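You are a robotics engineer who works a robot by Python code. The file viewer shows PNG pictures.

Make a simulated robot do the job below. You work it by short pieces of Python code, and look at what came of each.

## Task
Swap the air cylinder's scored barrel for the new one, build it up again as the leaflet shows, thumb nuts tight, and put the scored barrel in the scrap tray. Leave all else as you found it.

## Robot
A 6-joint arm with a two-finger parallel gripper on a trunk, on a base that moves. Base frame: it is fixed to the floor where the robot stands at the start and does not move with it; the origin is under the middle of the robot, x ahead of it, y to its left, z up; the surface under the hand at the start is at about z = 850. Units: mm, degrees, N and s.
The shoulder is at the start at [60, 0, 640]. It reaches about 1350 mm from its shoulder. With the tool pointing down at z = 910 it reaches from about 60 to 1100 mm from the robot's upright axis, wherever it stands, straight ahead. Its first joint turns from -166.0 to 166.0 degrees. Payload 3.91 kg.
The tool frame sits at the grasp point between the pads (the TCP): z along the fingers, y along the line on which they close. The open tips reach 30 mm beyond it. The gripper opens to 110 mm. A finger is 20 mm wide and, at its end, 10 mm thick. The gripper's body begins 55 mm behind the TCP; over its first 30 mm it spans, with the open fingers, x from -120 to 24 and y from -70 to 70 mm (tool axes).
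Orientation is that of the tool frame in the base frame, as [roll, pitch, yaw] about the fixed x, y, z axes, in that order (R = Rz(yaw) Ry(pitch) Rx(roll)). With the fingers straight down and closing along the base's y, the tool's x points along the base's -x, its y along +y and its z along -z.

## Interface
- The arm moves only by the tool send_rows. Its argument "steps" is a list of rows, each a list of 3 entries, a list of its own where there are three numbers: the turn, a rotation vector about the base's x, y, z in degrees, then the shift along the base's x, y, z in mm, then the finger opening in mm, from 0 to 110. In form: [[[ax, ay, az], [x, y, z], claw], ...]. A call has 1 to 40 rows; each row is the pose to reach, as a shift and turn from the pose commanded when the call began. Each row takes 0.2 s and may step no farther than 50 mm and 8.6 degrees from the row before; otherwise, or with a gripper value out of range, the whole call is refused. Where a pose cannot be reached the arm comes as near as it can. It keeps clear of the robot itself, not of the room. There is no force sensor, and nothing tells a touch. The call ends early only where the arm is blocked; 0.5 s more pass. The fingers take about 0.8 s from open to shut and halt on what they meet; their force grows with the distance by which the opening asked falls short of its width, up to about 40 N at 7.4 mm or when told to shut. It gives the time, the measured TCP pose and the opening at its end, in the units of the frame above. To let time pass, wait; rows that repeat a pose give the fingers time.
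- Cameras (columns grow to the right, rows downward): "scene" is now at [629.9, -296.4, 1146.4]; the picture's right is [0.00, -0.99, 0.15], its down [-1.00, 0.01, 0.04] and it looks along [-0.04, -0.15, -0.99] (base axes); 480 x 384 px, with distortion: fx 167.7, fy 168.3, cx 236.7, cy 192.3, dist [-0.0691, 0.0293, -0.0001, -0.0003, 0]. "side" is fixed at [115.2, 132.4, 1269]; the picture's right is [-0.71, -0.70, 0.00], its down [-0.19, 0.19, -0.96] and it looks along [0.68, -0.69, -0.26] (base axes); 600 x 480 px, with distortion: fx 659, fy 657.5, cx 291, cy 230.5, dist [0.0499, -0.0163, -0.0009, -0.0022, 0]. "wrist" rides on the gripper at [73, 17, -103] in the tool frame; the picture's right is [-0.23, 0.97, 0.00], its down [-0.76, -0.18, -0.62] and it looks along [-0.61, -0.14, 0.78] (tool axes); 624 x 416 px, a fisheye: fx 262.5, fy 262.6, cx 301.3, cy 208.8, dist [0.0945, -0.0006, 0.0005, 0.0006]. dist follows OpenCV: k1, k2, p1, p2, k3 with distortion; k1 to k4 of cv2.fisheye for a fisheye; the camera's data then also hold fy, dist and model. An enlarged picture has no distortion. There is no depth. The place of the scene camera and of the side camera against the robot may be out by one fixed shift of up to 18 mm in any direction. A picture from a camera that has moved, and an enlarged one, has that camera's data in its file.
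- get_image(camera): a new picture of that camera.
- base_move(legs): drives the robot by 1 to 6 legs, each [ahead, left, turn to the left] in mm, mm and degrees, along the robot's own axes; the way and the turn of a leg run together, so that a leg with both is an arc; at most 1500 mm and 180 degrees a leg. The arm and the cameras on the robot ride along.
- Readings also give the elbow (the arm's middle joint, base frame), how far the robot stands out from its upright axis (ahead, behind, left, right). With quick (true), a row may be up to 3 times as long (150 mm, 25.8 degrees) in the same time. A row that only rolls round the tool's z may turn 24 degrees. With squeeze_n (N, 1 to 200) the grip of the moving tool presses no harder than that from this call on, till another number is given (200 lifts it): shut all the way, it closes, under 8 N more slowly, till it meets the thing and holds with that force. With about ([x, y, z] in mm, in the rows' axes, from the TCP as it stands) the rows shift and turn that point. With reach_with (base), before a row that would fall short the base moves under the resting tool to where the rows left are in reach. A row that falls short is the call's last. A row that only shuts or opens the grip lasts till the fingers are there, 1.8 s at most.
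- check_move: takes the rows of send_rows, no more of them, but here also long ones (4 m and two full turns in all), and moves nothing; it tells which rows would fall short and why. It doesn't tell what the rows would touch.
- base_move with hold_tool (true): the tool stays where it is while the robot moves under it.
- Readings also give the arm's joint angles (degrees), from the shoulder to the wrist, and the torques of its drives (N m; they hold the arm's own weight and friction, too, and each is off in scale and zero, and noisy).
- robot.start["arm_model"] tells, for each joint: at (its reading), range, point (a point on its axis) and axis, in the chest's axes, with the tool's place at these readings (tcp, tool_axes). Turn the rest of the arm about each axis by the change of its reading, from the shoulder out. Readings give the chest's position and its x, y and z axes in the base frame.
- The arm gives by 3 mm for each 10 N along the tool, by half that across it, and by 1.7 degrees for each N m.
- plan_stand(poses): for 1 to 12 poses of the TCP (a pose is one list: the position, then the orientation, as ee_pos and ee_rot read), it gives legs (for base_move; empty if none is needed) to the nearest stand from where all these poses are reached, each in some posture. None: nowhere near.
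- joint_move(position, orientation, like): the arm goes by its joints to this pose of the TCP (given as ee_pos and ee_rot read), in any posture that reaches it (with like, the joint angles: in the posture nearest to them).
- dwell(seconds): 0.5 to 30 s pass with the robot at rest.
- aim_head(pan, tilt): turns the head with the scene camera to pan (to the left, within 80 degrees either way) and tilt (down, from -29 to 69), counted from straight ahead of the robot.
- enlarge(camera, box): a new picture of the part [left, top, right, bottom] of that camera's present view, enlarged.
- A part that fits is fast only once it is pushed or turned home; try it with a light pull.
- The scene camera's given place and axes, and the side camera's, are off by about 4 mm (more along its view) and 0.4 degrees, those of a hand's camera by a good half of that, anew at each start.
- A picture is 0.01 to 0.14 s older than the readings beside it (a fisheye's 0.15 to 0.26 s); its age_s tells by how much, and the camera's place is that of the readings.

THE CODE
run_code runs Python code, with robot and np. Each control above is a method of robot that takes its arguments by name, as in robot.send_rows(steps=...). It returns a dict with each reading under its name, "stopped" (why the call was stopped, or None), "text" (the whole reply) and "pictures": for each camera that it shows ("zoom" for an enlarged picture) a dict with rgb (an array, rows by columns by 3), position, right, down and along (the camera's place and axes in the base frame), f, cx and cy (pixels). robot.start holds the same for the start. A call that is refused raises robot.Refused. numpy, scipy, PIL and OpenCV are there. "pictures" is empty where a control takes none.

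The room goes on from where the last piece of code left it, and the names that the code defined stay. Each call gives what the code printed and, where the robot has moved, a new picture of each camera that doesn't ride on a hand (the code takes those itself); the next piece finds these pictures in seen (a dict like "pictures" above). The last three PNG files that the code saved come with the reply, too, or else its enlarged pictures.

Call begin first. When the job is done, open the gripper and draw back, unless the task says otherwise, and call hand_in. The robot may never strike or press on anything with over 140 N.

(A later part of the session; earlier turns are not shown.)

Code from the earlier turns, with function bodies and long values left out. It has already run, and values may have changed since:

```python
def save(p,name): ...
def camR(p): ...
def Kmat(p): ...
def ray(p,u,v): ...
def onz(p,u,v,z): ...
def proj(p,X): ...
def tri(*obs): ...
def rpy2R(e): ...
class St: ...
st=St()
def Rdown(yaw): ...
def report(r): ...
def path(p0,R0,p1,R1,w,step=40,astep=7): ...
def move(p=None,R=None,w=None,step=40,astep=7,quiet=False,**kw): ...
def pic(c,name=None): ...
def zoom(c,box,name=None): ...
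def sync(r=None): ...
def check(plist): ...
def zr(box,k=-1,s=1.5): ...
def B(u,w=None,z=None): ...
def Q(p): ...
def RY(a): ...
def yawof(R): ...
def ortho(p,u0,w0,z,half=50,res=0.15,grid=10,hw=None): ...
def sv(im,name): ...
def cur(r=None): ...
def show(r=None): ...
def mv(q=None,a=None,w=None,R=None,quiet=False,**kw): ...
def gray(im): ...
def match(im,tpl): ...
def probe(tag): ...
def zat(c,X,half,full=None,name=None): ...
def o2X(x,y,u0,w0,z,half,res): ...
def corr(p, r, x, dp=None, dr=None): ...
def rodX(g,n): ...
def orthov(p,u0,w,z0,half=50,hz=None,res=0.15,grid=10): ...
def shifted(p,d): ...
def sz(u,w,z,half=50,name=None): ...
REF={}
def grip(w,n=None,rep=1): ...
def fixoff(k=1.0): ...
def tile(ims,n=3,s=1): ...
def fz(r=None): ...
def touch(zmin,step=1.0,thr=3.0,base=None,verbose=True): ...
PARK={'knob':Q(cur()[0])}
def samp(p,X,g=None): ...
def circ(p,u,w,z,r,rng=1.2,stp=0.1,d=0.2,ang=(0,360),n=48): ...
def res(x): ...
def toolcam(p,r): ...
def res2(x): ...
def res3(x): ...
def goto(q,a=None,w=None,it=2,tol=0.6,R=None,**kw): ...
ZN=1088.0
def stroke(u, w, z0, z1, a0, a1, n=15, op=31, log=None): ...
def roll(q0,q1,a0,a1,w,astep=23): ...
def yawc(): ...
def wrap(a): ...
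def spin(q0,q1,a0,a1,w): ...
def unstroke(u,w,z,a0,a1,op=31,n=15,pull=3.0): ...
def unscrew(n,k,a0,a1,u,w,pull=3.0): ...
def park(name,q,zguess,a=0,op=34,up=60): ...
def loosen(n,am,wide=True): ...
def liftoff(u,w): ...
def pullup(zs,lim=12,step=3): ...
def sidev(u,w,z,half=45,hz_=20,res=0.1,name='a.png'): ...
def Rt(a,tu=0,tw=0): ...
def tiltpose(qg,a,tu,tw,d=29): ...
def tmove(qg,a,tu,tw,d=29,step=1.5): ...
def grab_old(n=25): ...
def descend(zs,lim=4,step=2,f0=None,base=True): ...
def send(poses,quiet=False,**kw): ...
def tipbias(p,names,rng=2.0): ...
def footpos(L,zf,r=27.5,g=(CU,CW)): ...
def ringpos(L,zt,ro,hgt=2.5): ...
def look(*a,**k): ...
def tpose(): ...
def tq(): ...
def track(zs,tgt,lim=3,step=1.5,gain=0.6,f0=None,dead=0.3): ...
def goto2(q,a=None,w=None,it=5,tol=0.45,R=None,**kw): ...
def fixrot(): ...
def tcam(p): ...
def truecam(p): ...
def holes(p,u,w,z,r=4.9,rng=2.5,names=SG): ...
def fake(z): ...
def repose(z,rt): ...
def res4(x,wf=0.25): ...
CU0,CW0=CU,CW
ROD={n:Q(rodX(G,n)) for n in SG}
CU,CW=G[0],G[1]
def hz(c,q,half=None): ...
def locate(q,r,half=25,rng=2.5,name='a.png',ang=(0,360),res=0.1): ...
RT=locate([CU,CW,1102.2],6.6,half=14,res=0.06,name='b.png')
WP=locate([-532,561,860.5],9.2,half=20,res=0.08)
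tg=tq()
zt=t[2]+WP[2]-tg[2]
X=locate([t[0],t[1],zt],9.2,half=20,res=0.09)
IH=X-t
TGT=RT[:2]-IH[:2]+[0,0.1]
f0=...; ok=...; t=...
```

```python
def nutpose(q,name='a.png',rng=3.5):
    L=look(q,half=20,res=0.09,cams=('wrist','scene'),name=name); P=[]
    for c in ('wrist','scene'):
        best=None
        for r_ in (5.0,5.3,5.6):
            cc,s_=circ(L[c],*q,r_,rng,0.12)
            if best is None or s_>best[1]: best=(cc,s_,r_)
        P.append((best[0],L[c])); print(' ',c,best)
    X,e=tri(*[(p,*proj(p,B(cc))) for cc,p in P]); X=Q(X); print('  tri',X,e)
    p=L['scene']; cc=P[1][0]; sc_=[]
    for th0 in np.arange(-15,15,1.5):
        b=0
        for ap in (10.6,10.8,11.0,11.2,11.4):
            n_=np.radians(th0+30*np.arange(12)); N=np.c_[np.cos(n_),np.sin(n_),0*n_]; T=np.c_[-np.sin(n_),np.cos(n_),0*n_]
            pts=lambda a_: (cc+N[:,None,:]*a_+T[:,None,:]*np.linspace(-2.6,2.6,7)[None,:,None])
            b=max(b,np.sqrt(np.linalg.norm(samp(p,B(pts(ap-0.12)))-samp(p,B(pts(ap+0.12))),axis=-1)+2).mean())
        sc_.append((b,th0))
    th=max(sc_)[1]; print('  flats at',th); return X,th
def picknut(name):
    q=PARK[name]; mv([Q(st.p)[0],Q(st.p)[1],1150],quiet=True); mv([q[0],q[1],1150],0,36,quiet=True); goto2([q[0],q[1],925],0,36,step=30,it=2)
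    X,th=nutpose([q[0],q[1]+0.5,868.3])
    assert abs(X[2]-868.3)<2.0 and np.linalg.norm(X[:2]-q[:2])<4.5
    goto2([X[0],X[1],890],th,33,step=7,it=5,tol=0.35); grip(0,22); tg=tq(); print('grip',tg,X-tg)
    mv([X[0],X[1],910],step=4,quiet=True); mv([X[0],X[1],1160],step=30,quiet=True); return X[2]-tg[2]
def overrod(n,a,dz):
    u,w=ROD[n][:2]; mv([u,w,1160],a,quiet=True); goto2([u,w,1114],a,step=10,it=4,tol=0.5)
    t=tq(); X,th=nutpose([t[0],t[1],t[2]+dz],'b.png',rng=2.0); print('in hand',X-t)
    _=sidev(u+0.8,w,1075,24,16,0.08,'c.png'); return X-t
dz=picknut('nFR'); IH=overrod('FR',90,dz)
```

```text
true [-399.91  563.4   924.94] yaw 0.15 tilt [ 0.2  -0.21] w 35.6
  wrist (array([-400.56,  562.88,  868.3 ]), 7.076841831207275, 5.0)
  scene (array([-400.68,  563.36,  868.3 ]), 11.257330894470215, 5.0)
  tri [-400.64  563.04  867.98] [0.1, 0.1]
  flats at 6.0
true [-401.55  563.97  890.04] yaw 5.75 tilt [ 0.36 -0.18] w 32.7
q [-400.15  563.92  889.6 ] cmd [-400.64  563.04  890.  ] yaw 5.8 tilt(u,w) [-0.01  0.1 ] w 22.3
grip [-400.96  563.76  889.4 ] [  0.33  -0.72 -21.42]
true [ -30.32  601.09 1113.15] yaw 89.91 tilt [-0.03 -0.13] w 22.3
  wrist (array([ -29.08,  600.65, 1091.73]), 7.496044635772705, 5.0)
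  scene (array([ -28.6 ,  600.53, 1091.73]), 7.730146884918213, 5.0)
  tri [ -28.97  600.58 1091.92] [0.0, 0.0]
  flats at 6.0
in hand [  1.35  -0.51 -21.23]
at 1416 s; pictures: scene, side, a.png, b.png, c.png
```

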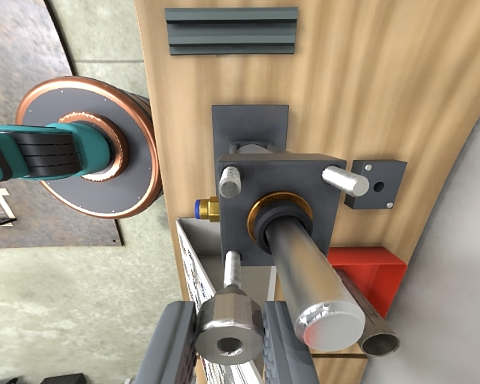

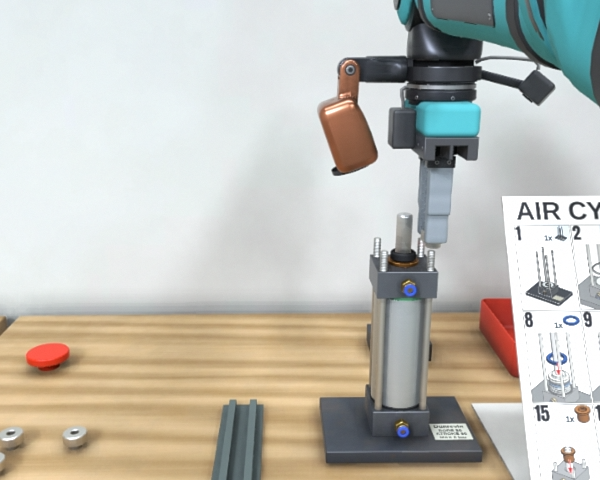

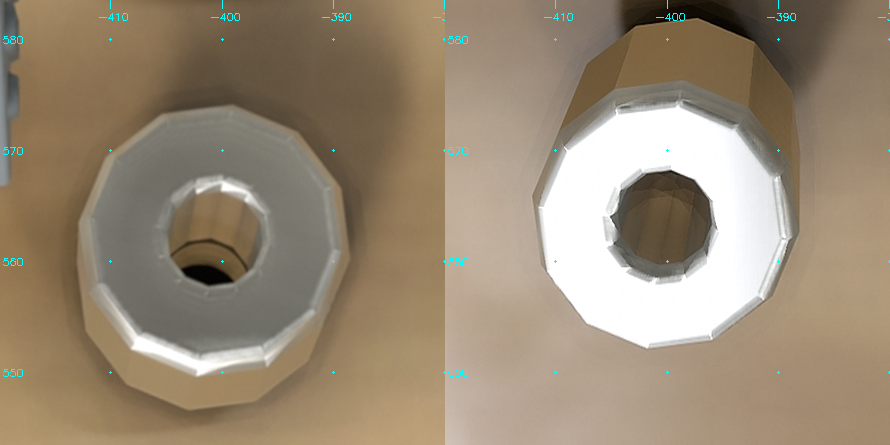

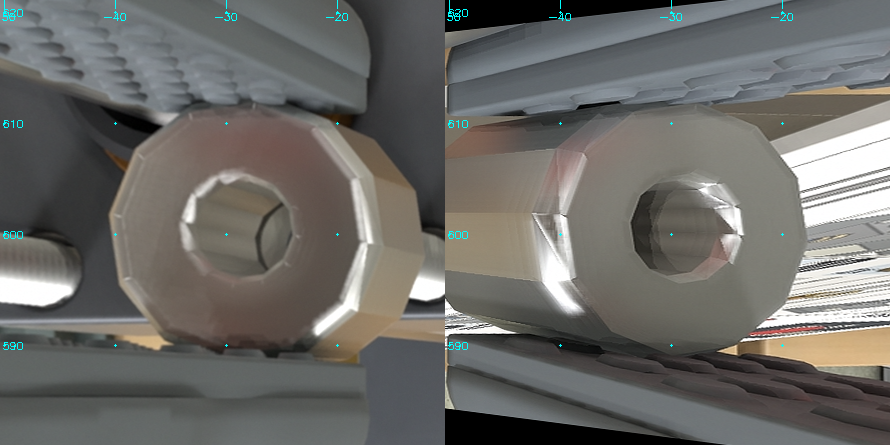

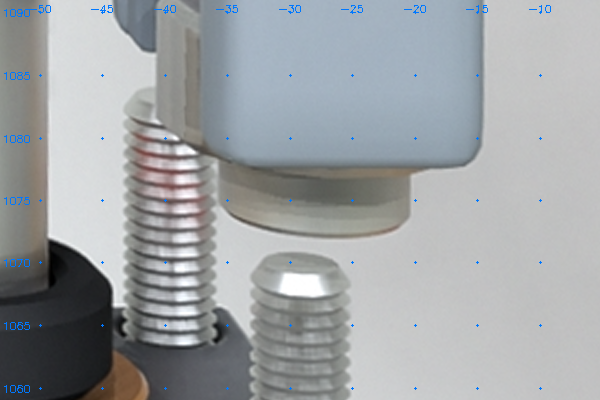

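```python
def dropon(n,IH):
    TGT=ROD[n][:2]-IH[:2]; zc=1070.3+17-IH[2]   # TCP height at which the nut's foot is level with the tip
    goto2([TGT[0],TGT[1],zc+2.5],step=2,it=6,tol=0.35); f0=fz()
    ok=track(zc-np.array([-1,0.5,2,3.5,5.5,8,10.5,12.5,14,15,16,17,18,19]),TGT,lim=3.5,f0=f0,step=1.5)
    t=tq(); h=t[2]+IH[2]-17-1050; print('nut foot above cap %.1f'%h); return h
h=dropon('FR',IH)
_=sidev(-29,601,1062,24,16,0.08)
```

```text
true [ -31.59  601.38 1111.25] yaw 89.91 tilt [-0.03 -0.12] w 22.3
BLOCKED [(1109.5, 1110.2, -0.4, -0.3, -0.6), (1108.0, 1108.7, -0.7, -0.3, 0.1), (1106.5, 1108.1, 2.7, -0.3, 0.3), (1105.0, 1105.9, 1.3, 0.3, 0.3), (1103.0, 1103.9, 1.9, -0.5, 0.2), (1100.5, 1102.0, 1.1, 0.2, 0.2), (1098.0, 1098.7, 1.6, -0.4, 0.1), (1096.0, 1096.2, 1.3, 0.3, 0.2), (1094.5, 1094.5, -0.1, 0.3, -0.2), (1093.5, 1094.5, 1.1, 0.3, -0.4), (1092.5, 1093.8, 1.0, 0.1, -0.6), (1091.5, 1093.8, 3.7, 0.1, -0.6)]
nut foot above cap 5.5
at 1426 s; pictures: scene, side, a.png
```

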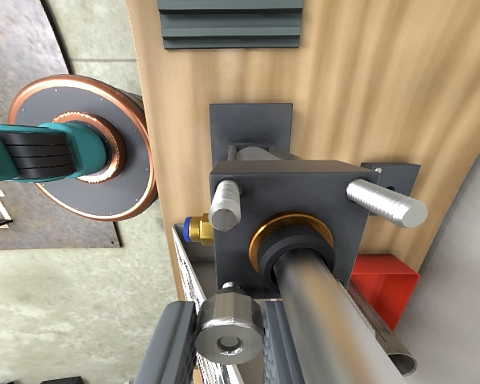

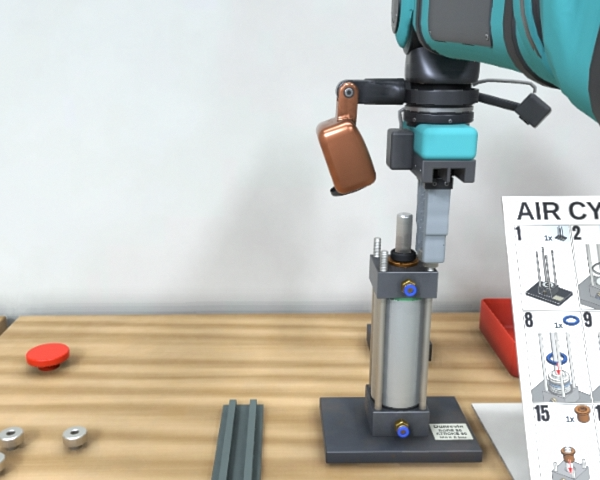

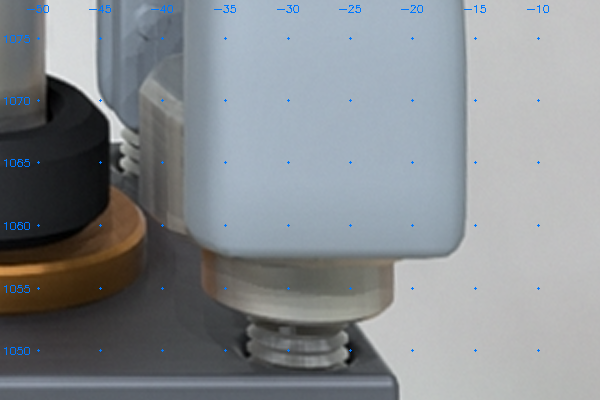

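```python
def firstturn(n,IH,a0,a1):
    z=Q(st.p)[2]+0.3; c=Q(st.p)[:2]+IH[:2]; P=[]
    m=int(np.ceil(abs(a1-a0)/8))
    for k_ in range(1,m+1):
        a=a0+(a1-a0)*k_/m; d=np.radians(a-a0); o=np.array([[np.cos(d),-np.sin(d)],[np.sin(d),np.cos(d)]])@IH[:2]
        P.append((B(c[0]-o[0],c[1]-o[1],z),RY(a),0))
    r=send(P,quiet=True); print('first turn t7',r['joint torques'][6],tq())
def tstroke(n,z,a0,a1,sq=15,push=0.5,pull=0,op=31):
    q=np.array([ROD[n][0],ROD[n][1],z]); ac=a1+wrap(yawc()-a1)
    if st.w<op: send([(st.p,st.R,op)],quiet=True)
    if np.linalg.norm(Q(st.p)-q)>0.05: send([(B(q),st.R,op)],quiet=True)
    r=spin(q,q,ac,a0,op); f0=fz(); e=B(tq()-q); st.p=st.p+0.5*e
    r=send([(B(q),st.R,op),(B(q),st.R,0)],quiet=True,squeeze_n=sq); w0=r['width']
    r=spin(q,q-[0,0,push],a0,a1,0); t7=r['joint torques'][6]; df=None; p,R=tpose(); lag=wrap(yawof(R)-a1)
    if pull:
        r=send([(B(q+[0,0,pull]),st.R,0)]*2,quiet=True); df=float(np.mean(fz()-f0)); send([(B(q),st.R,0)],quiet=True)
    print('  z %.1f w %.1f %.1f t7 %.2f lag %.2f dF %s'%(z,w0,r['width'],t7,lag,df and round(df,1)),Q(p)-q)
    return t7,lag,df
def nutview(n,name='a.png',ret=False):
    u,w=ROD[n][:2]; return sidev(u+0.8,w-0.7,1060,22,15,0.08,name)
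firstturn('FR',IH,90,0)
for i in range(4): tstroke('FR',1093.5,90,0,push=0.9,pull=2.5 if i==3 else 0)
_=nutview('FR')
```

```text
first turn t7 -0.13 [ -29.83  602.75 1093.42]
  z 1093.5 w 22.8 22.8 t7 0.01 lag -0.13 dF None [ 0.2  -0.24 -0.01]
  z 1093.5 w 22.6 22.6 t7 0.01 lag -0.25 dF None [ 0.08  0.24 -0.01]
  z 1093.5 w 22.5 22.5 t7 -0.05 lag -0.31 dF None [ 0.17 -0.03  0.12]
  z 1093.5 w 22.8 22.8 t7 -0.02 lag -0.20 dF -10.2 [ 0.08  0.45 -0.18]
at 1458 s; pictures: scene, side, a.png
```

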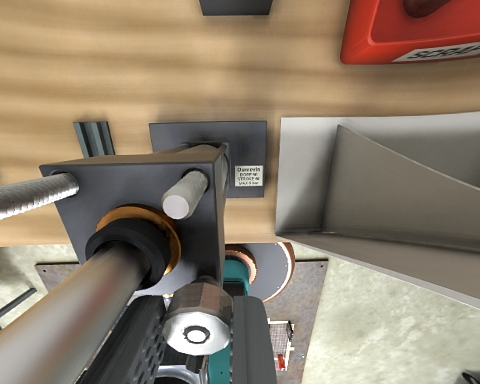

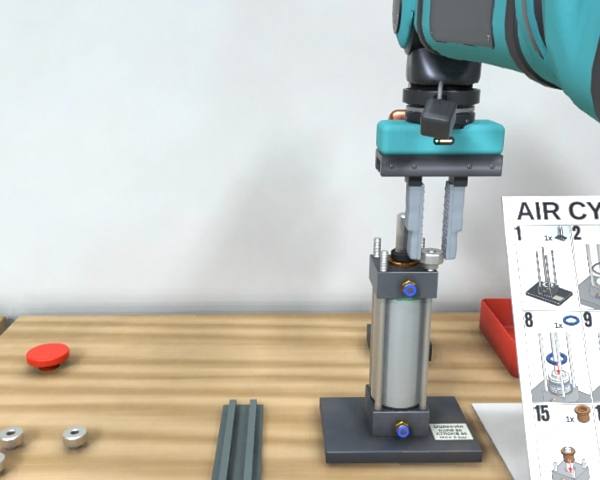

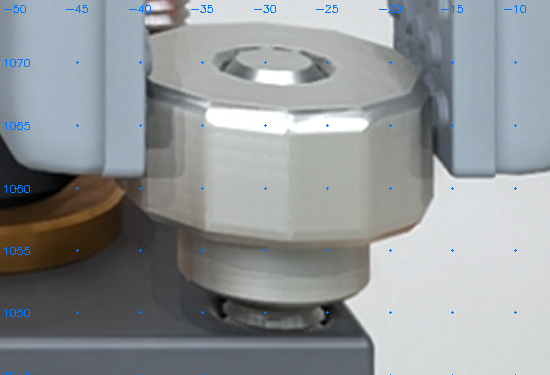

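```python
for i in range(6):
    t7,lag,_=tstroke('FR',1092.8,90,0,push=0.3)
    if t7>0.18: break
i0=nutview('FR',None)
send([(st.p,st.R,31)],quiet=True); mv(Q(st.p)+[0,0,0],45,quiet=True); mv(Q(st.p)+[0,0,25],step=8,quiet=True)
dz=picknut('nBL'); IH=overrod('BL',90,dz); sv(i0,'a.png')
```

```text
z 1092.8 w 22.7 22.7 t7 -0.03 lag -0.02 dF None [ 0.09 -0.13 -0.07]
  z 1092.8 w 22.5 22.5 t7 -0.09 lag -0.18 dF None [ 0.07 -0.39 -0.45]
  z 1092.8 w 22.8 22.8 t7 -0.02 lag -0.23 dF None [ 0.11 -0.03 -0.51]
  z 1092.8 w 22.5 22.5 t7 -0.07 lag -0.21 dF None [ 0.02 -0.5   0.31]
  z 1092.8 w 22.8 22.8 t7 -0.04 lag 0.20 dF None [ 0.04 -0.77 -0.74]
  z 1092.8 w 22.7 22.7 t7 -0.06 lag 0.00 dF None [ 0.22 -0.72 -0.48]
true [-396.59  605.62  925.13] yaw -0.03 tilt [ 0.02 -0.2 ] w 35.6
  wrist (array([-397.63,  605.41,  868.3 ]), 6.412956237792969, 5.0)
  scene (array([-397.87,  606.01,  868.3 ]), 11.328617095947266, 5.0)
  tri [-397.77  605.62  867.92] [0.2, 0.2]
  flats at 7.5
true [-397.77  605.51  890.51] yaw 7.49 tilt [ 0.13 -0.17] w 32.6
q [-398.1   605.85  890.6 ] cmd [-397.77  605.62  890.  ] yaw 7.5 tilt(u,w) [0.09 0.11] w 23.0
grip [-398.05  605.31  890.59] [  0.28   0.31 -22.67]
true [ -76.27  647.87 1114.71] yaw 89.96 tilt [-0.22  0.23] w 23.0
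  wrist (array([ -76.71,  648.15, 1092.03]), 5.970083713531494, 5.0)
  scene (array([ -75.87,  647.91, 1092.03]), 6.6917266845703125, 5.0)
  tri [ -76.51  648.02 1092.39] [0.1, 0.1]
  flats at -1.5
in hand [ -0.24   0.14 -22.32]
at 1518 s; pictures: scene, side, b.png, c.png, a.png
```

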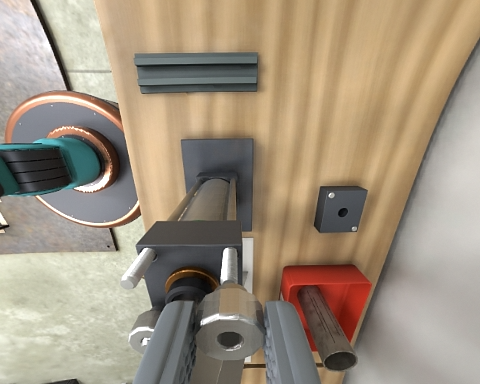

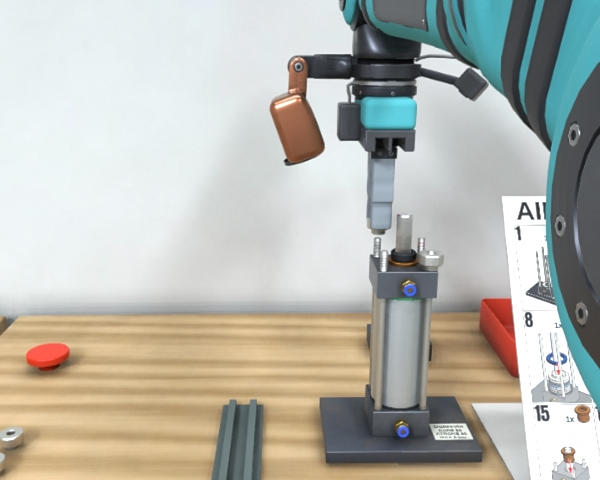

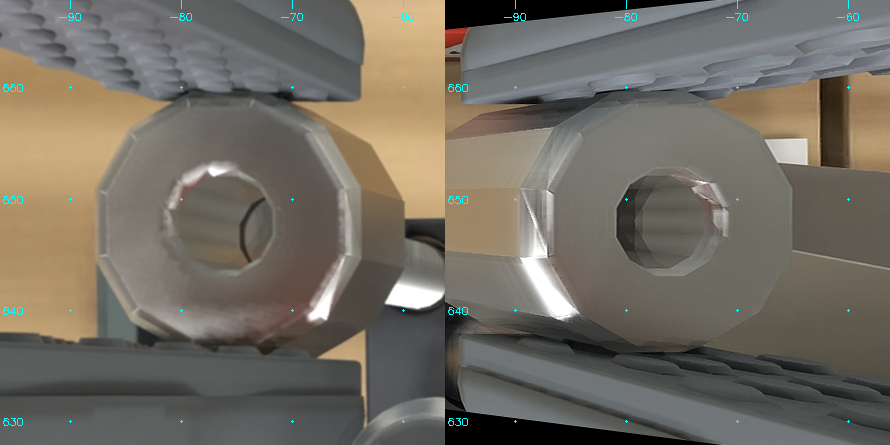

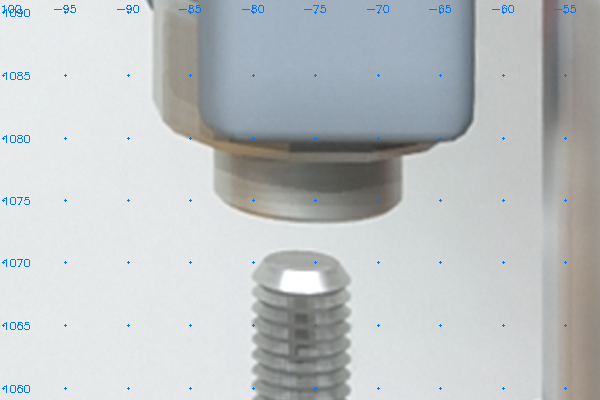

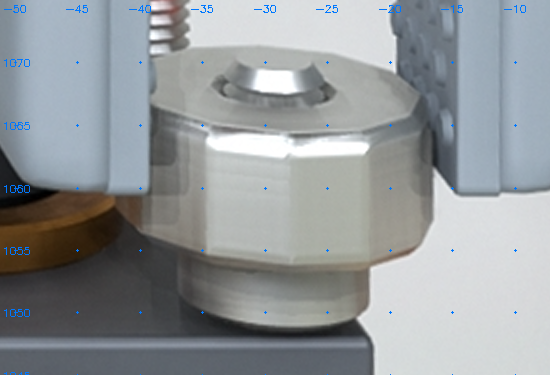

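```python
def rundown(n,IH,am,hh=45):
    h=dropon(n,IH); assert 4.0<h<6.6, h
    firstturn(n,IH,am+hh,am-hh); k1=int(round(180/hh)); k2=int(round(270/hh))
    for i in range(k1): t7,lag,df=tstroke(n,1093.5,am+hh,am-hh,push=0.9,pull=2.5 if i==k1-1 else 0)
    assert df<-4, df
    for i in range(k2):
        t7,lag,_=tstroke(n,1092.8 if hh>35 else 1091,am+hh,am-hh,push=0.3)
        if t7>0.2: break
    send([(st.p,st.R,31)],quiet=True); mv(Q(st.p),am,quiet=True); mv([ROD[n][0],ROD[n][1],1125],step=8,quiet=True)
    return nutview(n,None)
i0=rundown('BL',IH,45)
dz=picknut('nFL'); IH=overrod('FL',0,dz); sv(i0,'a.png')
```

```text
true [ -77.25  646.87 1111.93] yaw 89.96 tilt [-0.2   0.23] w 23.0
BLOCKED [(1110.6, 1110.5, 0.3, -0.5, -0.5), (1109.1, 1109.9, 0.9, 0.5, 0.1), (1107.6, 1108.2, 0.5, 1.0, 0.1), (1106.1, 1106.6, 0.4, -0.0, 0.8), (1104.1, 1104.9, 1.5, -0.2, 0.4), (1101.6, 1101.7, 0.5, -0.2, 0.3), (1099.1, 1099.0, 0.3, -0.3, -0.4), (1097.1, 1097.5, 0.3, -0.5, 0.0), (1095.6, 1095.7, 0.1, -0.2, -0.1), (1094.6, 1095.6, -0.2, -0.1, -0.3), (1093.6, 1094.6, 1.0, -0.1, 0.0), (1092.6, 1094.5, 3.8, -0.1, -0.0)]
nut foot above cap 5.2
first turn t7 -0.08 [ -77.14  646.9  1094.18]
  z 1093.5 w 23.1 23.1 t7 0.00 lag -0.04 dF None [-0.03 -0.3  -0.41]
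  z 1093.5 w 22.2 22.2 t7 0.07 lag -0.38 dF None [0.01 0.17 0.22]
  z 1093.5 w 22.7 22.7 t7 -0.08 lag -0.20 dF None [ 0.06 -0.18 -1.05]
  z 1093.5 w 22.6 22.6 t7 -0.14 lag -0.15 dF -8.1 [ 0.   -0.76 -0.05]
  z 1092.8 w 22.6 22.6 t7 -0.09 lag 0.02 dF None [-0.03 -0.66 -0.59]
  z 1092.8 w 22.8 22.8 t7 -0.04 lag -0.32 dF None [-0.13 -0.49 -0.38]
  z 1092.8 w 22.6 22.6 t7 -0.10 lag 0.19 dF None [-0.15  0.67  0.16]
  z 1092.8 w 22.8 22.8 t7 -0.11 lag -0.22 dF None [-0.04 -0.34  0.44]
  z 1092.8 w 22.7 22.7 t7 -0.07 lag -0.23 dF None [ 0.12 -0.31  0.33]
  z 1092.8 w 22.7 22.7 t7 -0.04 lag -0.25 dF None [-0.02 -0.23 -0.42]
true [-465.48  561.29  924.59] yaw 0.04 tilt [-0.09 -0.17] w 35.8
  wrist (array([-464.79,  559.94,  868.3 ]), 7.614552974700928, 5.0)
  scene (array([-465.03,  560.42,  868.3 ]), 10.938218116760254, 5.0)
  tri [-464.92  560.11  868.  ] [0.2, 0.2]
  flats at -7.5
true [-465.16  559.62  889.93] yaw -7.61 tilt [ 0.03 -0.12] w 32.6
q [-463.58  560.17  890.2 ] cmd [-464.92  560.11  890.  ] yaw -7.5 tilt(u,w) [ 0.07 -0.21] w 23.4
grip [-465.07  560.23  889.73] [  0.15  -0.12 -21.73]
true [ -76.94  600.5  1114.07] yaw -0.27 tilt [0.2  0.16] w 23.4
  wrist (array([ -77.02,  600.66, 1092.34]), 7.231315612792969, 5.0)
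  scene (array([ -77.5 ,  601.38, 1092.34]), 10.24606990814209, 5.0)
  tri [ -77.29  600.87 1092.1 ] [0.3, 0.3]
  flats at -1.5
in hand [ -0.35   0.37 -21.98]
at 1622 s; pictures: scene, side, b.png, c.png, a.png
```

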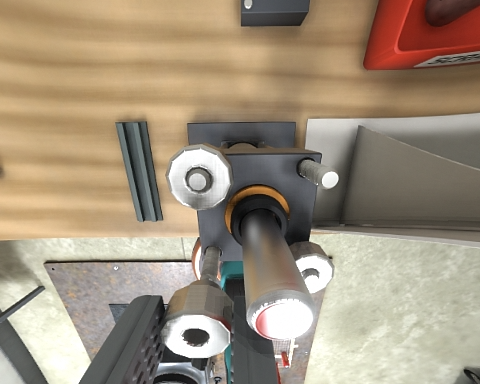

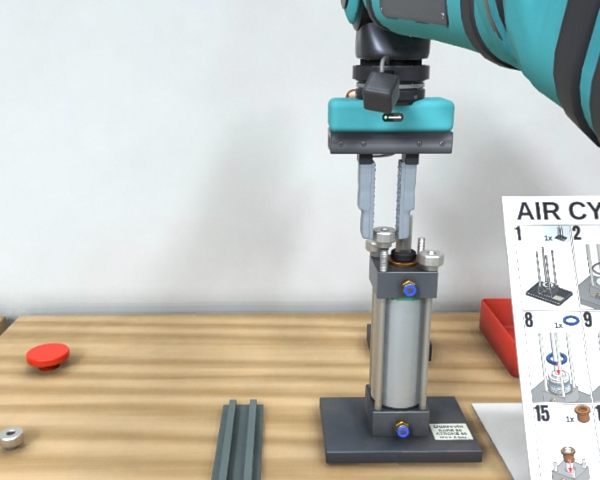

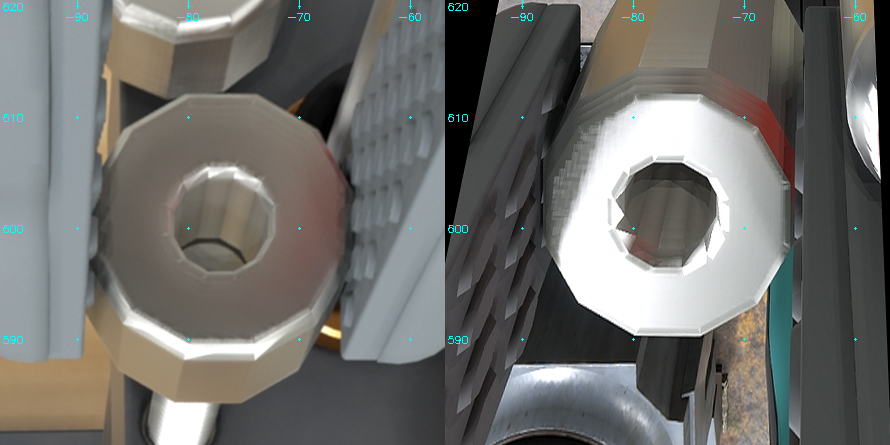

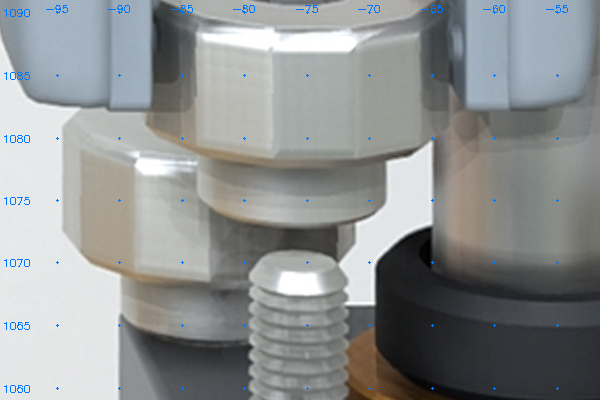

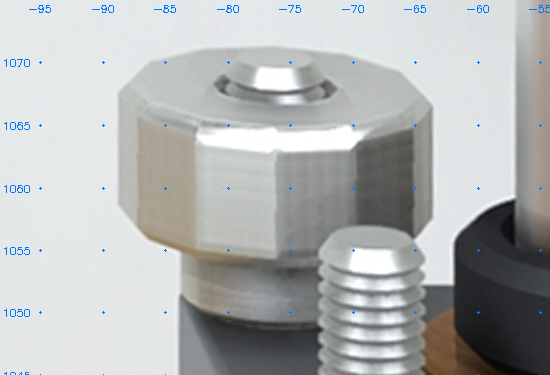

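```python
i0=rundown('FL',IH,-45)
dz=picknut('nBR'); IH=overrod('BR',165,dz); sv(i0,'a.png')
```

```text
true [ -76.02  600.43 1111.47] yaw -0.27 tilt [0.19 0.17] w 23.4
BLOCKED [(1110.3, 1110.0, -0.1, -0.0, -0.3), (1108.8, 1107.1, 0.9, -1.0, 0.5), (1107.3, 1106.6, -0.0, -0.0, 0.1), (1105.8, 1106.4, 0.1, -0.0, 0.1), (1103.8, 1103.6, 1.0, 0.4, -0.4), (1101.3, 1100.2, 0.7, 0.4, -0.4), (1098.8, 1098.0, 1.5, 0.5, 0.0), (1096.8, 1094.9, 0.8, 0.2, -0.1), (1095.3, 1094.1, 1.4, -0.3, -0.2), (1094.3, 1094.1, 2.8, -0.2, -0.1), (1093.3, 1094.1, 5.9, -0.2, -0.1)]
nut foot above cap 5.1
first turn t7 -0.1 [ -76.73  600.49 1093.73]
  z 1093.5 w 22.7 22.7 t7 -0.05 lag 0.11 dF None [-0.32 -0.34 -0.42]
  z 1093.5 w 22.8 22.8 t7 -0.07 lag -0.05 dF None [ 0.05 -0.07 -0.8 ]
  z 1093.5 w 22.9 22.9 t7 -0.07 lag -0.32 dF None [ 0.99 -0.2  -0.93]
  z 1093.5 w 22.7 22.7 t7 -0.09 lag -0.28 dF -7.8 [ 0.74 -0.2  -0.69]
  z 1092.8 w 22.9 22.9 t7 -0.03 lag 0.09 dF None [0.   0.04 0.38]
  z 1092.8 w 22.8 22.8 t7 -0.19 lag -0.37 dF None [ 0.75 -0.21 -0.32]
  z 1092.8 w 22.8 22.8 t7 -0.05 lag -0.17 dF None [ 0.79 -0.31 -0.83]
  z 1092.8 w 22.4 22.4 t7 -0.03 lag 0.12 dF None [ 0.56 -0.25 -0.47]
  z 1092.8 w 22.6 22.6 t7 -0.06 lag -0.33 dF None [ 0.31 -0.26 -0.99]
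  z 1092.8 w 22.8 22.8 t7 -0.14 lag -0.20 dF None [ 0.32 -0.02  0.16]
true [-464.63  603.86  925.3 ] yaw -0.06 tilt [0.1  0.07] w 35.8
  wrist (array([-464.43,  605.59,  868.3 ]), 6.886923313140869, 5.0)
  scene (array([-464.55,  605.95,  868.3 ]), 11.247401237487793, 5.0)
  tri [-464.49  605.72  868.06] [0.1, 0.1]
  flats at -9.0
true [-464.86  605.05  889.65] yaw -8.78 tilt [ 0.19 -0.24] w 32.5
q [-464.92  605.07  889.4 ] cmd [-464.49  605.72  890.  ] yaw -9.0 tilt(u,w) [ 0.28 -0.15] w 24.0
grip [-465.07  605.26  890.09] [  0.58   0.45 -22.03]
true [ -30.82  647.05 1114.51] yaw 164.91 tilt [-0.01 -0.05] w 24.0
  wrist (array([ -30.06,  647.69, 1092.48]), 10.517573356628418, 5.0)
  scene (array([ -31.02,  645.41, 1092.48]), 5.46937370300293, 5.0)
  tri [ -30.38  647.23 1091.58] [0.1, 0.1]
  flats at -12.0
in hand [  0.44   0.18 -22.93]
at 1723 s; pictures: scene, side, b.png, c.png, a.png
```

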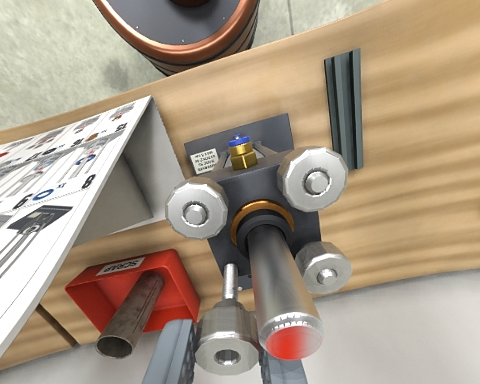

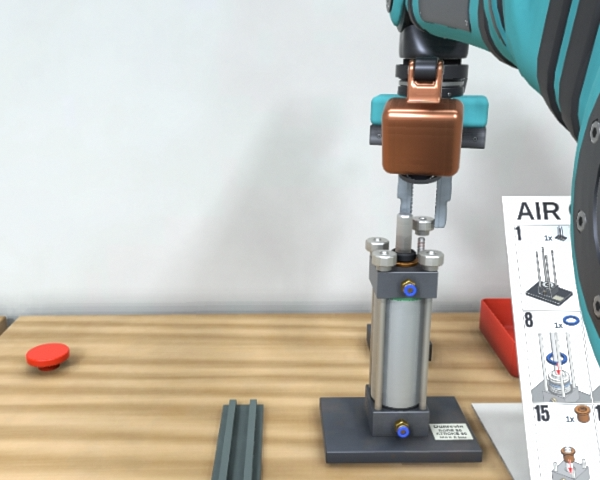

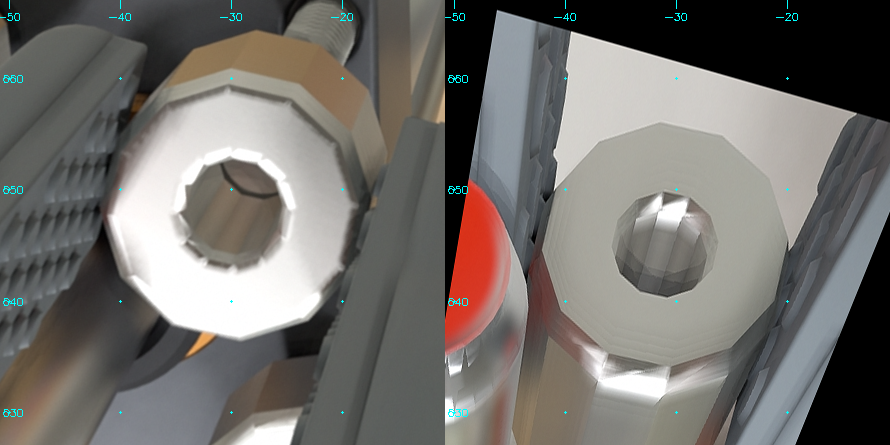

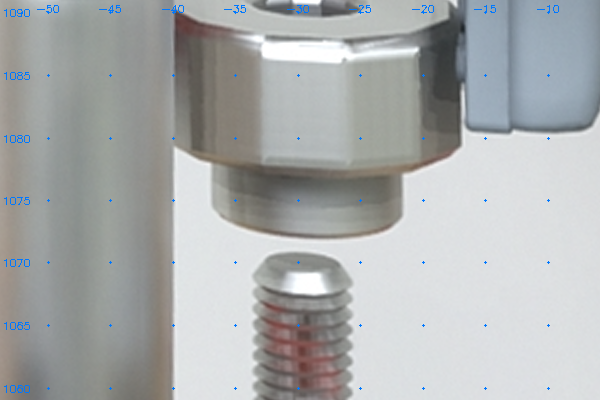

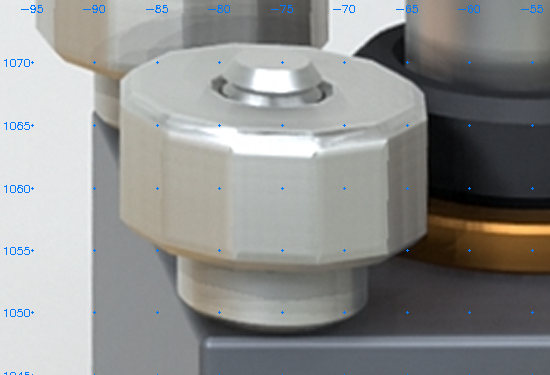

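```python
IH[2]=-22.3
i0=rundown('BR',IH,135,30)
mv([CU,CW,1160],135,quiet=True); mv([CU,CW,1160],0)
t=sz(-54,623,1055,55)
sv(tile([orthov(x_,CU0,600.3,1058,half=44,hz=28,res=0.1) for x_ in (REF['top'],t)],2),'a.png')
```

```text
true [ -31.17  647.68 1112.  ] yaw 164.91 tilt [ 0.   -0.07] w 24.0
BLOCKED [(1110.6, 1109.5, 0.1, -0.4, 0.8), (1109.1, 1108.7, 2.5, -0.3, -0.5), (1107.6, 1107.0, 1.6, 0.4, -0.2), (1106.1, 1105.8, 0.8, -0.3, 0.1), (1104.1, 1103.0, 1.2, -0.3, 0.2), (1101.6, 1100.3, 1.5, -0.1, 0.6), (1099.1, 1098.1, 2.1, -0.0, 0.7), (1097.1, 1095.9, 1.2, -0.2, 0.3), (1095.6, 1095.7, 2.2, -0.2, 0.3), (1094.6, 1094.5, 3.7, 0.3, 0.3)]
nut foot above cap 5.2
first turn t7 -0.07 [ -30.66  647.64 1094.3 ]
  z 1093.5 w 23.6 23.5 t7 0.05 lag -0.06 dF None [ 0.52  0.1  -1.12]
  z 1093.5 w 23.2 22.7 t7 -0.04 lag -0.55 dF None [-0.64 -0.08 -0.3 ]
  z 1093.5 w 24.2 24.0 t7 -0.04 lag -0.24 dF None [-0.42 -0.22 -0.72]
  z 1093.5 w 24.1 24.1 t7 -0.03 lag 0.23 dF None [-0.08 -0.3   0.05]
  z 1093.5 w 22.7 22.7 t7 -0.02 lag 0.14 dF None [-0.22 -0.21  0.  ]
  z 1093.5 w 24.0 22.9 t7 -0.01 lag -0.09 dF -7.0 [ 0.64  0.32 -0.85]
  z 1091.0 w 23.9 24.0 t7 -0.12 lag -0.32 dF None [-0.66 -0.19 -0.08]
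  z 1091.0 w 24.5 24.5 t7 -0.13 lag 0.01 dF None [ 0.03  0.02 -0.31]
  z 1091.0 w 22.9 22.9 t7 -0.01 lag -0.05 dF None [ 0.35  0.24 -0.12]
  z 1091.0 w 24.0 24.0 t7 -0.15 lag -0.17 dF None [ 0.02  0.02 -0.07]
  z 1091.0 w 24.1 24.1 t7 -0.11 lag 0.04 dF None [ 0.39  0.08 -0.64]
  z 1091.0 w 22.6 22.6 t7 0.07 lag 0.08 dF None [-0.62 -0.3  -0.19]
  z 1091.0 w 23.9 22.4 t7 -0.13 lag -0.20 dF None [-0.54 -0.14 -0.1 ]
  z 1091.0 w 24.0 23.8 t7 0.08 lag -0.18 dF None [ 0.17 -0.01 -0.28]
  z 1091.0 w 24.2 24.2 t7 -0.06 lag -0.15 dF None [0.18 0.24 0.14]
q [ -52.82  623.88 1160.4 ] cmd [ -53.48  624.24 1160.  ] yaw -0.2 tilt(u,w) [ 0.1 -0.1] w 30.9
at 1825 s; pictures: scene, side, a.png
```

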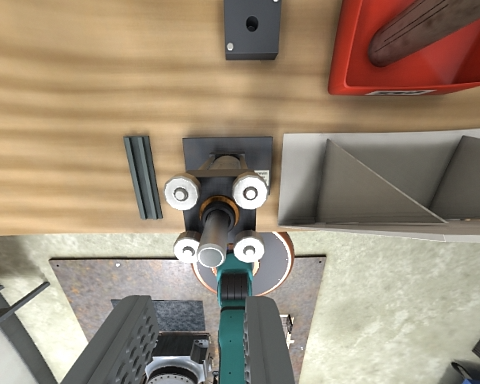

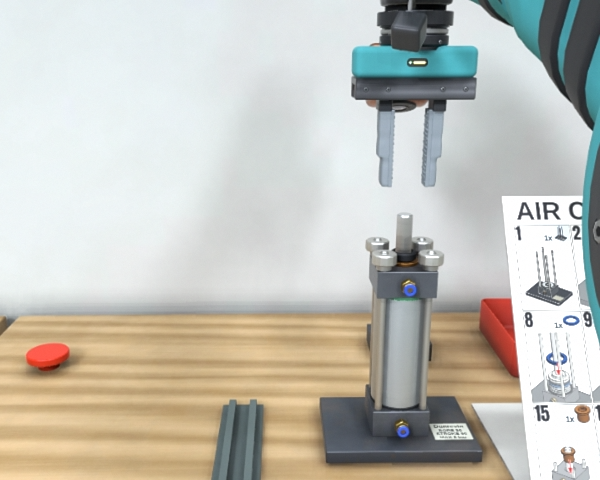

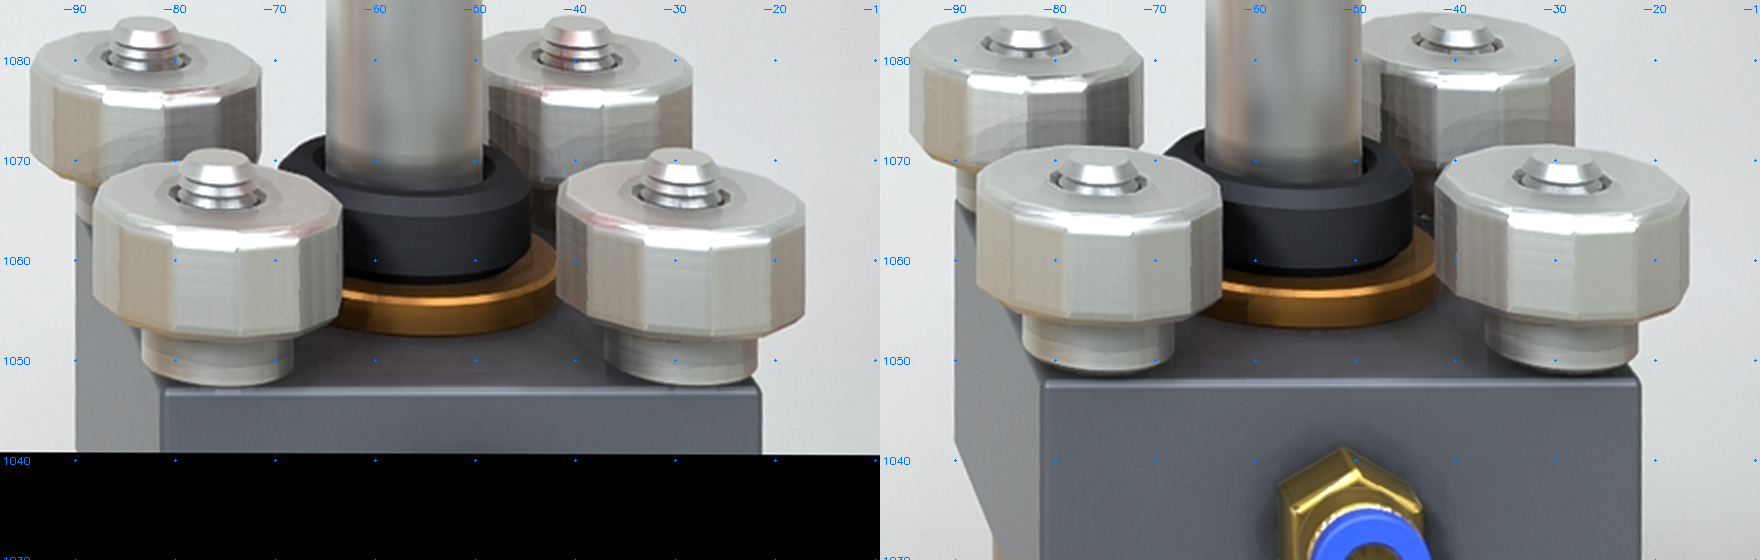

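```python
AM={'FR':45,'BL':45,'FL':-45,'BR':135}
def onto(n):
    u,w=ROD[n][:2]; q=Q(st.p); mv([q[0],q[1],max(q[2],1140)],step=15,quiet=True); mv([u,w,1140],AM[n],31,quiet=True)
    goto2([u,w,1105],AM[n],31,step=12,it=3,tol=0.7); mv([u,w,ZN+0.3],step=6,quiet=True)
def tighten(n,T,maxdeg,inc=15,sq=40):
    am=AM[n]; q=np.array([ROD[n][0],ROD[n][1],ZN+0.3]); done=0; log=[]; hit=False
    while done<maxdeg-1e-6 and not hit:
        ac=am+wrap(yawc()-am)
        if abs(ac-(am+30))>0.1: spin(q,q,ac,am+30,31)
        e=B(tq()-q); st.p=st.p+0.6*e
        send([(B(q),st.R,31),(B(q),st.R,0)],quiet=True,squeeze_n=sq); a=am+30; log.append('|w%.1f'%st.last['width'])
        while a>am-30+1e-6 and done<maxdeg-1e-6:
            r=spin(q,q,a,a-inc,0); a-=inc; done+=inc; t7=r['joint torques'][6]+0.05; lag=wrap(yawof(tpose()[1])-a)+0.15
            est=0.6*t7+0.4*lag/1.7; log.append('%d:%.2f/%.2f(w%.1f)'%(done,t7,lag/1.7,r['width']))
            if est>T: hit=True; break
        send([(st.p,st.R,31)],quiet=True)
    print(n,'HIT' if hit else '-',' '.join(log)); mv(q,am,quiet=True); mv(q+[0,0,20],step=8,quiet=True); return hit
for n,deg in (('BR',360),('FL',180),('FR',180),('BL',240)):
    onto(n); tighten(n,0.2,deg,inc=30,sq=25)
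mv([Q(st.p)[0],Q(st.p)[1],1150],quiet=True)
t=sz(-54,623,1055,55)
sv(tile([orthov(x_,CU0,600.3,1058,half=44,hz=28,res=0.1) for x_ in (REF['top'],t)],2),'a.png')
```

```text
true [ -30.03  648.16 1105.12] yaw 134.84 tilt [-0.1  -0.09] w 30.9
BR - |w22.4 30:-0.02/0.20(w22.5) 60:-0.05/0.12(w22.5) |w23.8 90:0.07/0.07(w23.8) 120:-0.16/-0.00(w23.8) |w23.7 150:-0.04/0.22(w23.7) 180:0.00/-0.02(w23.7) |w22.5 210:0.00/0.01(w22.5) 240:0.01/-0.02(w22.5) |w23.8 270:0.02/0.12(w23.8) 300:0.05/0.12(w23.8) |w24.0 330:0.05/0.01(w23.9) 360:-0.03/0.18(w23.9)
true [ -76.11  600.08 1104.96] yaw -45.01 tilt [0.12 0.01] w 30.8
FL - |w23.7 30:-0.02/0.16(w23.8) 60:0.03/0.08(w23.8) |w22.5 90:0.01/0.01(w22.5) 120:-0.09/0.00(w22.5) |w24.2 150:0.01/0.12(w23.9) 180:0.00/0.03(w23.9)
true [ -30.24  601.06 1104.75] yaw 44.95 tilt [ 0.24 -0.06] w 31.1
FR - |w24.0 30:0.02/-0.11(w24.0) 60:-0.11/0.06(w24.0) |w22.5 90:-0.14/0.09(w22.5) 120:-0.04/0.22(w22.5) |w23.8 150:-0.09/0.22(w23.7) 180:0.01/0.16(w23.7)
true [ -77.23  646.52 1104.91] yaw 44.87 tilt [-0.06 -0.09] w 30.7
BL - |w24.0 30:0.02/0.11(w24.0) 60:0.11/0.10(w24.0) |w22.8 90:0.02/0.09(w22.4) 120:0.00/-0.02(w22.4) |w23.8 150:-0.01/0.26(w23.8) 180:-0.09/0.12(w23.7) |w23.8 210:-0.02/0.02(w23.8) 240:-0.03/0.01(w23.8)
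at 1944 s; pictures: scene, side, a.png
```

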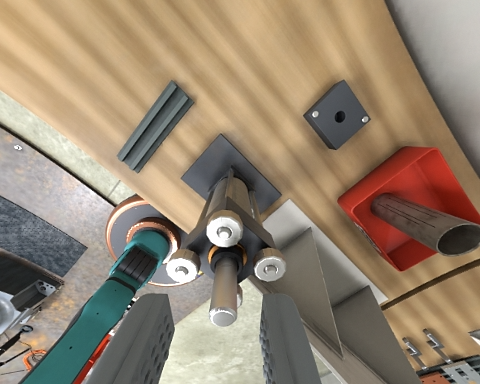

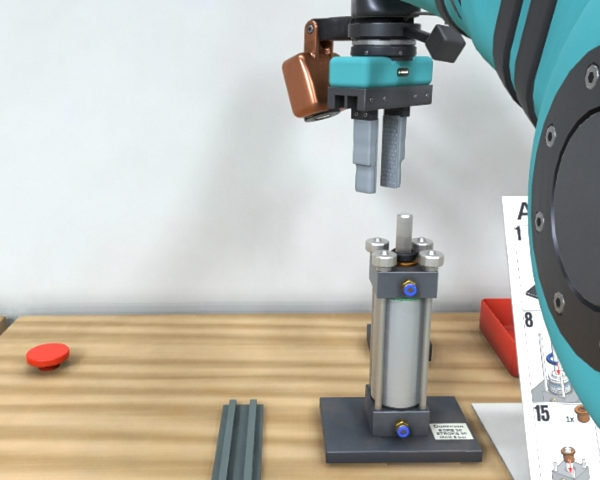

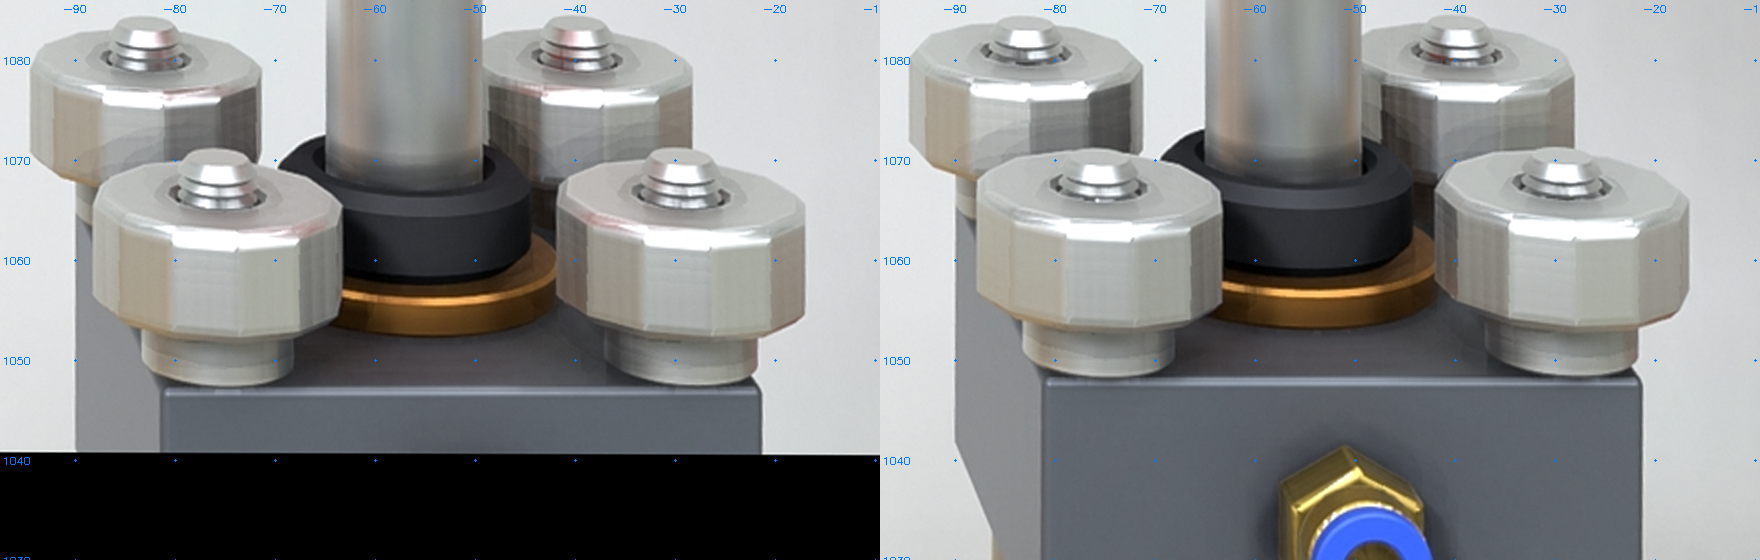

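```python
for n,deg in (('BL',120),('FR',120),('FL',120),('BR',120)):
    onto(n); tighten(n,0.25,deg,inc=20,sq=40)
for n,deg in (('BR',240),('FL',240),('FR',240),('BL',240)):
    onto(n); tighten(n,0.25,deg,inc=12,sq=40)
mv([Q(st.p)[0],Q(st.p)[1],1150],quiet=True)
t=sz(-54,623,1055,55)
sv(tile([orthov(x_,CU0,600.3,1058,half=44,hz=28,res=0.1) for x_ in (REF['top'],t)],2),'a.png')
```

```text
true [ -76.63  646.18 1105.13] yaw 44.96 tilt [ 0.01 -0.27] w 30.9
BL - |w22.3 20:0.02/-0.03(w22.3) 40:0.00/0.13(w22.3) 60:0.04/-0.06(w22.3) |w23.2 80:0.00/0.07(w23.2) 100:0.02/-0.03(w23.2) 120:-0.05/0.17(w23.2)
true [ -29.82  601.37 1105.38] yaw 44.89 tilt [-0.02 -0.24] w 31.3
FR - |w23.5 20:0.02/0.14(w23.5) 40:0.00/0.18(w23.5) 60:0.01/0.04(w23.5) |w22.2 80:0.02/0.01(w22.2) 100:-0.06/0.03(w22.2) 120:-0.09/0.04(w22.2)
true [ -76.53  600.27 1105.01] yaw -45.12 tilt [-0.01 -0.14] w 31.2
FL - |w23.4 20:0.03/0.13(w23.4) 40:0.06/0.17(w23.4) 60:0.02/0.05(w23.4) |w22.3 80:-0.05/0.19(w22.3) 100:0.01/0.06(w22.3) 120:-0.06/0.13(w22.3)
true [ -30.96  646.87 1105.35] yaw 134.76 tilt [-0.14 -0.35] w 31.4
BR - |w22.3 20:-0.01/0.02(w22.3) 40:0.00/0.08(w22.3) 60:-0.07/0.11(w22.3) |w23.3 80:0.00/0.11(w23.3) 100:0.01/0.14(w23.3) 120:0.03/-0.02(w23.3)
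true [ -30.22  648.78 1105.22] yaw 134.88 tilt [ 0.05 -0.23] w 31.3
BR HIT |w23.4 12:0.07/0.23(w23.4) 24:0.06/0.29(w23.4) 36:0.07/0.29(w23.4) 48:0.08/0.33(w23.4) 60:-0.04/0.31(w23.4) |w22.4 72:0.15/0.33(w22.4) 84:0.14/0.43(w22.4)
true [ -76.21  600.35 1104.96] yaw -45.10 tilt [-0.15 -0.06] w 31.3
FL HIT |w23.5 12:0.05/0.16(w23.5) 24:0.05/0.14(w23.5) 36:0.04/0.12(w23.5) 48:0.05/0.16(w23.5) 60:0.08/0.17(w23.5) |w23.6 72:0.09/0.37(w23.6) 84:0.08/0.11(w23.6) 96:0.17/0.16(w23.6) 108:0.12/0.28(w23.6) 120:0.09/0.19(w23.6) |w22.0 132:0.13/0.32(w21.9) 144:0.17/0.30(w21.9) 156:0.15/0.30(w21.9) 168:0.18/0.35(w21.9) 180:0.19/0.19(w21.9) |w23.3 192:0.00/0.03(w22.3) 204:0.18/0.23(w22.1) 216:0.45/0.66(w22.3)
true [ -30.39  601.42 1105.33] yaw 44.93 tilt [0.07 0.02] w 31.6
FR - |w23.2 12:0.01/0.14(w23.2) 24:0.02/0.25(w23.2) 36:-0.03/0.12(w23.2) 48:-0.03/0.17(w23.2) 60:0.03/0.23(w23.2) |w23.6 72:0.02/0.13(w23.6) 84:0.01/0.21(w23.6) 96:0.00/0.22(w23.6) 108:-0.04/0.07(w23.6) 120:-0.05/0.09(w23.6) |w22.1 132:0.05/0.02(w22.1) 144:0.02/0.07(w22.1) 156:0.06/0.09(w22.1) 168:0.10/0.12(w22.1) 180:0.08/0.24(w22.1) |w23.3 192:0.10/0.15(w22.4) 204:0.20/0.29(w22.4) 216:0.08/0.22(w22.4) 228:0.18/0.21(w22.3) 240:0.19/0.32(w22.3)
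true [ -77.03  646.86 1104.39] yaw 45.07 tilt [-0.   -0.01] w 31.0
BL HIT |w23.3 12:0.00/0.20(w23.3) 24:-0.01/0.19(w23.3) 36:0.04/0.21(w23.3) 48:0.11/0.22(w23.3) 60:0.04/0.17(w23.3) |w22.1 72:0.06/0.16(w22.1) 84:0.10/0.17(w22.1) 96:0.07/0.27(w22.1) 108:0.18/0.32(w22.1) 120:0.10/0.24(w22.1) |w23.6 132:0.09/0.28(w22.2) 144:0.12/0.33(w22.3) 156:0.14/0.40(w22.3) 168:0.19/0.43(w22.3)
at 2133 s; pictures: scene, side, a.png
```

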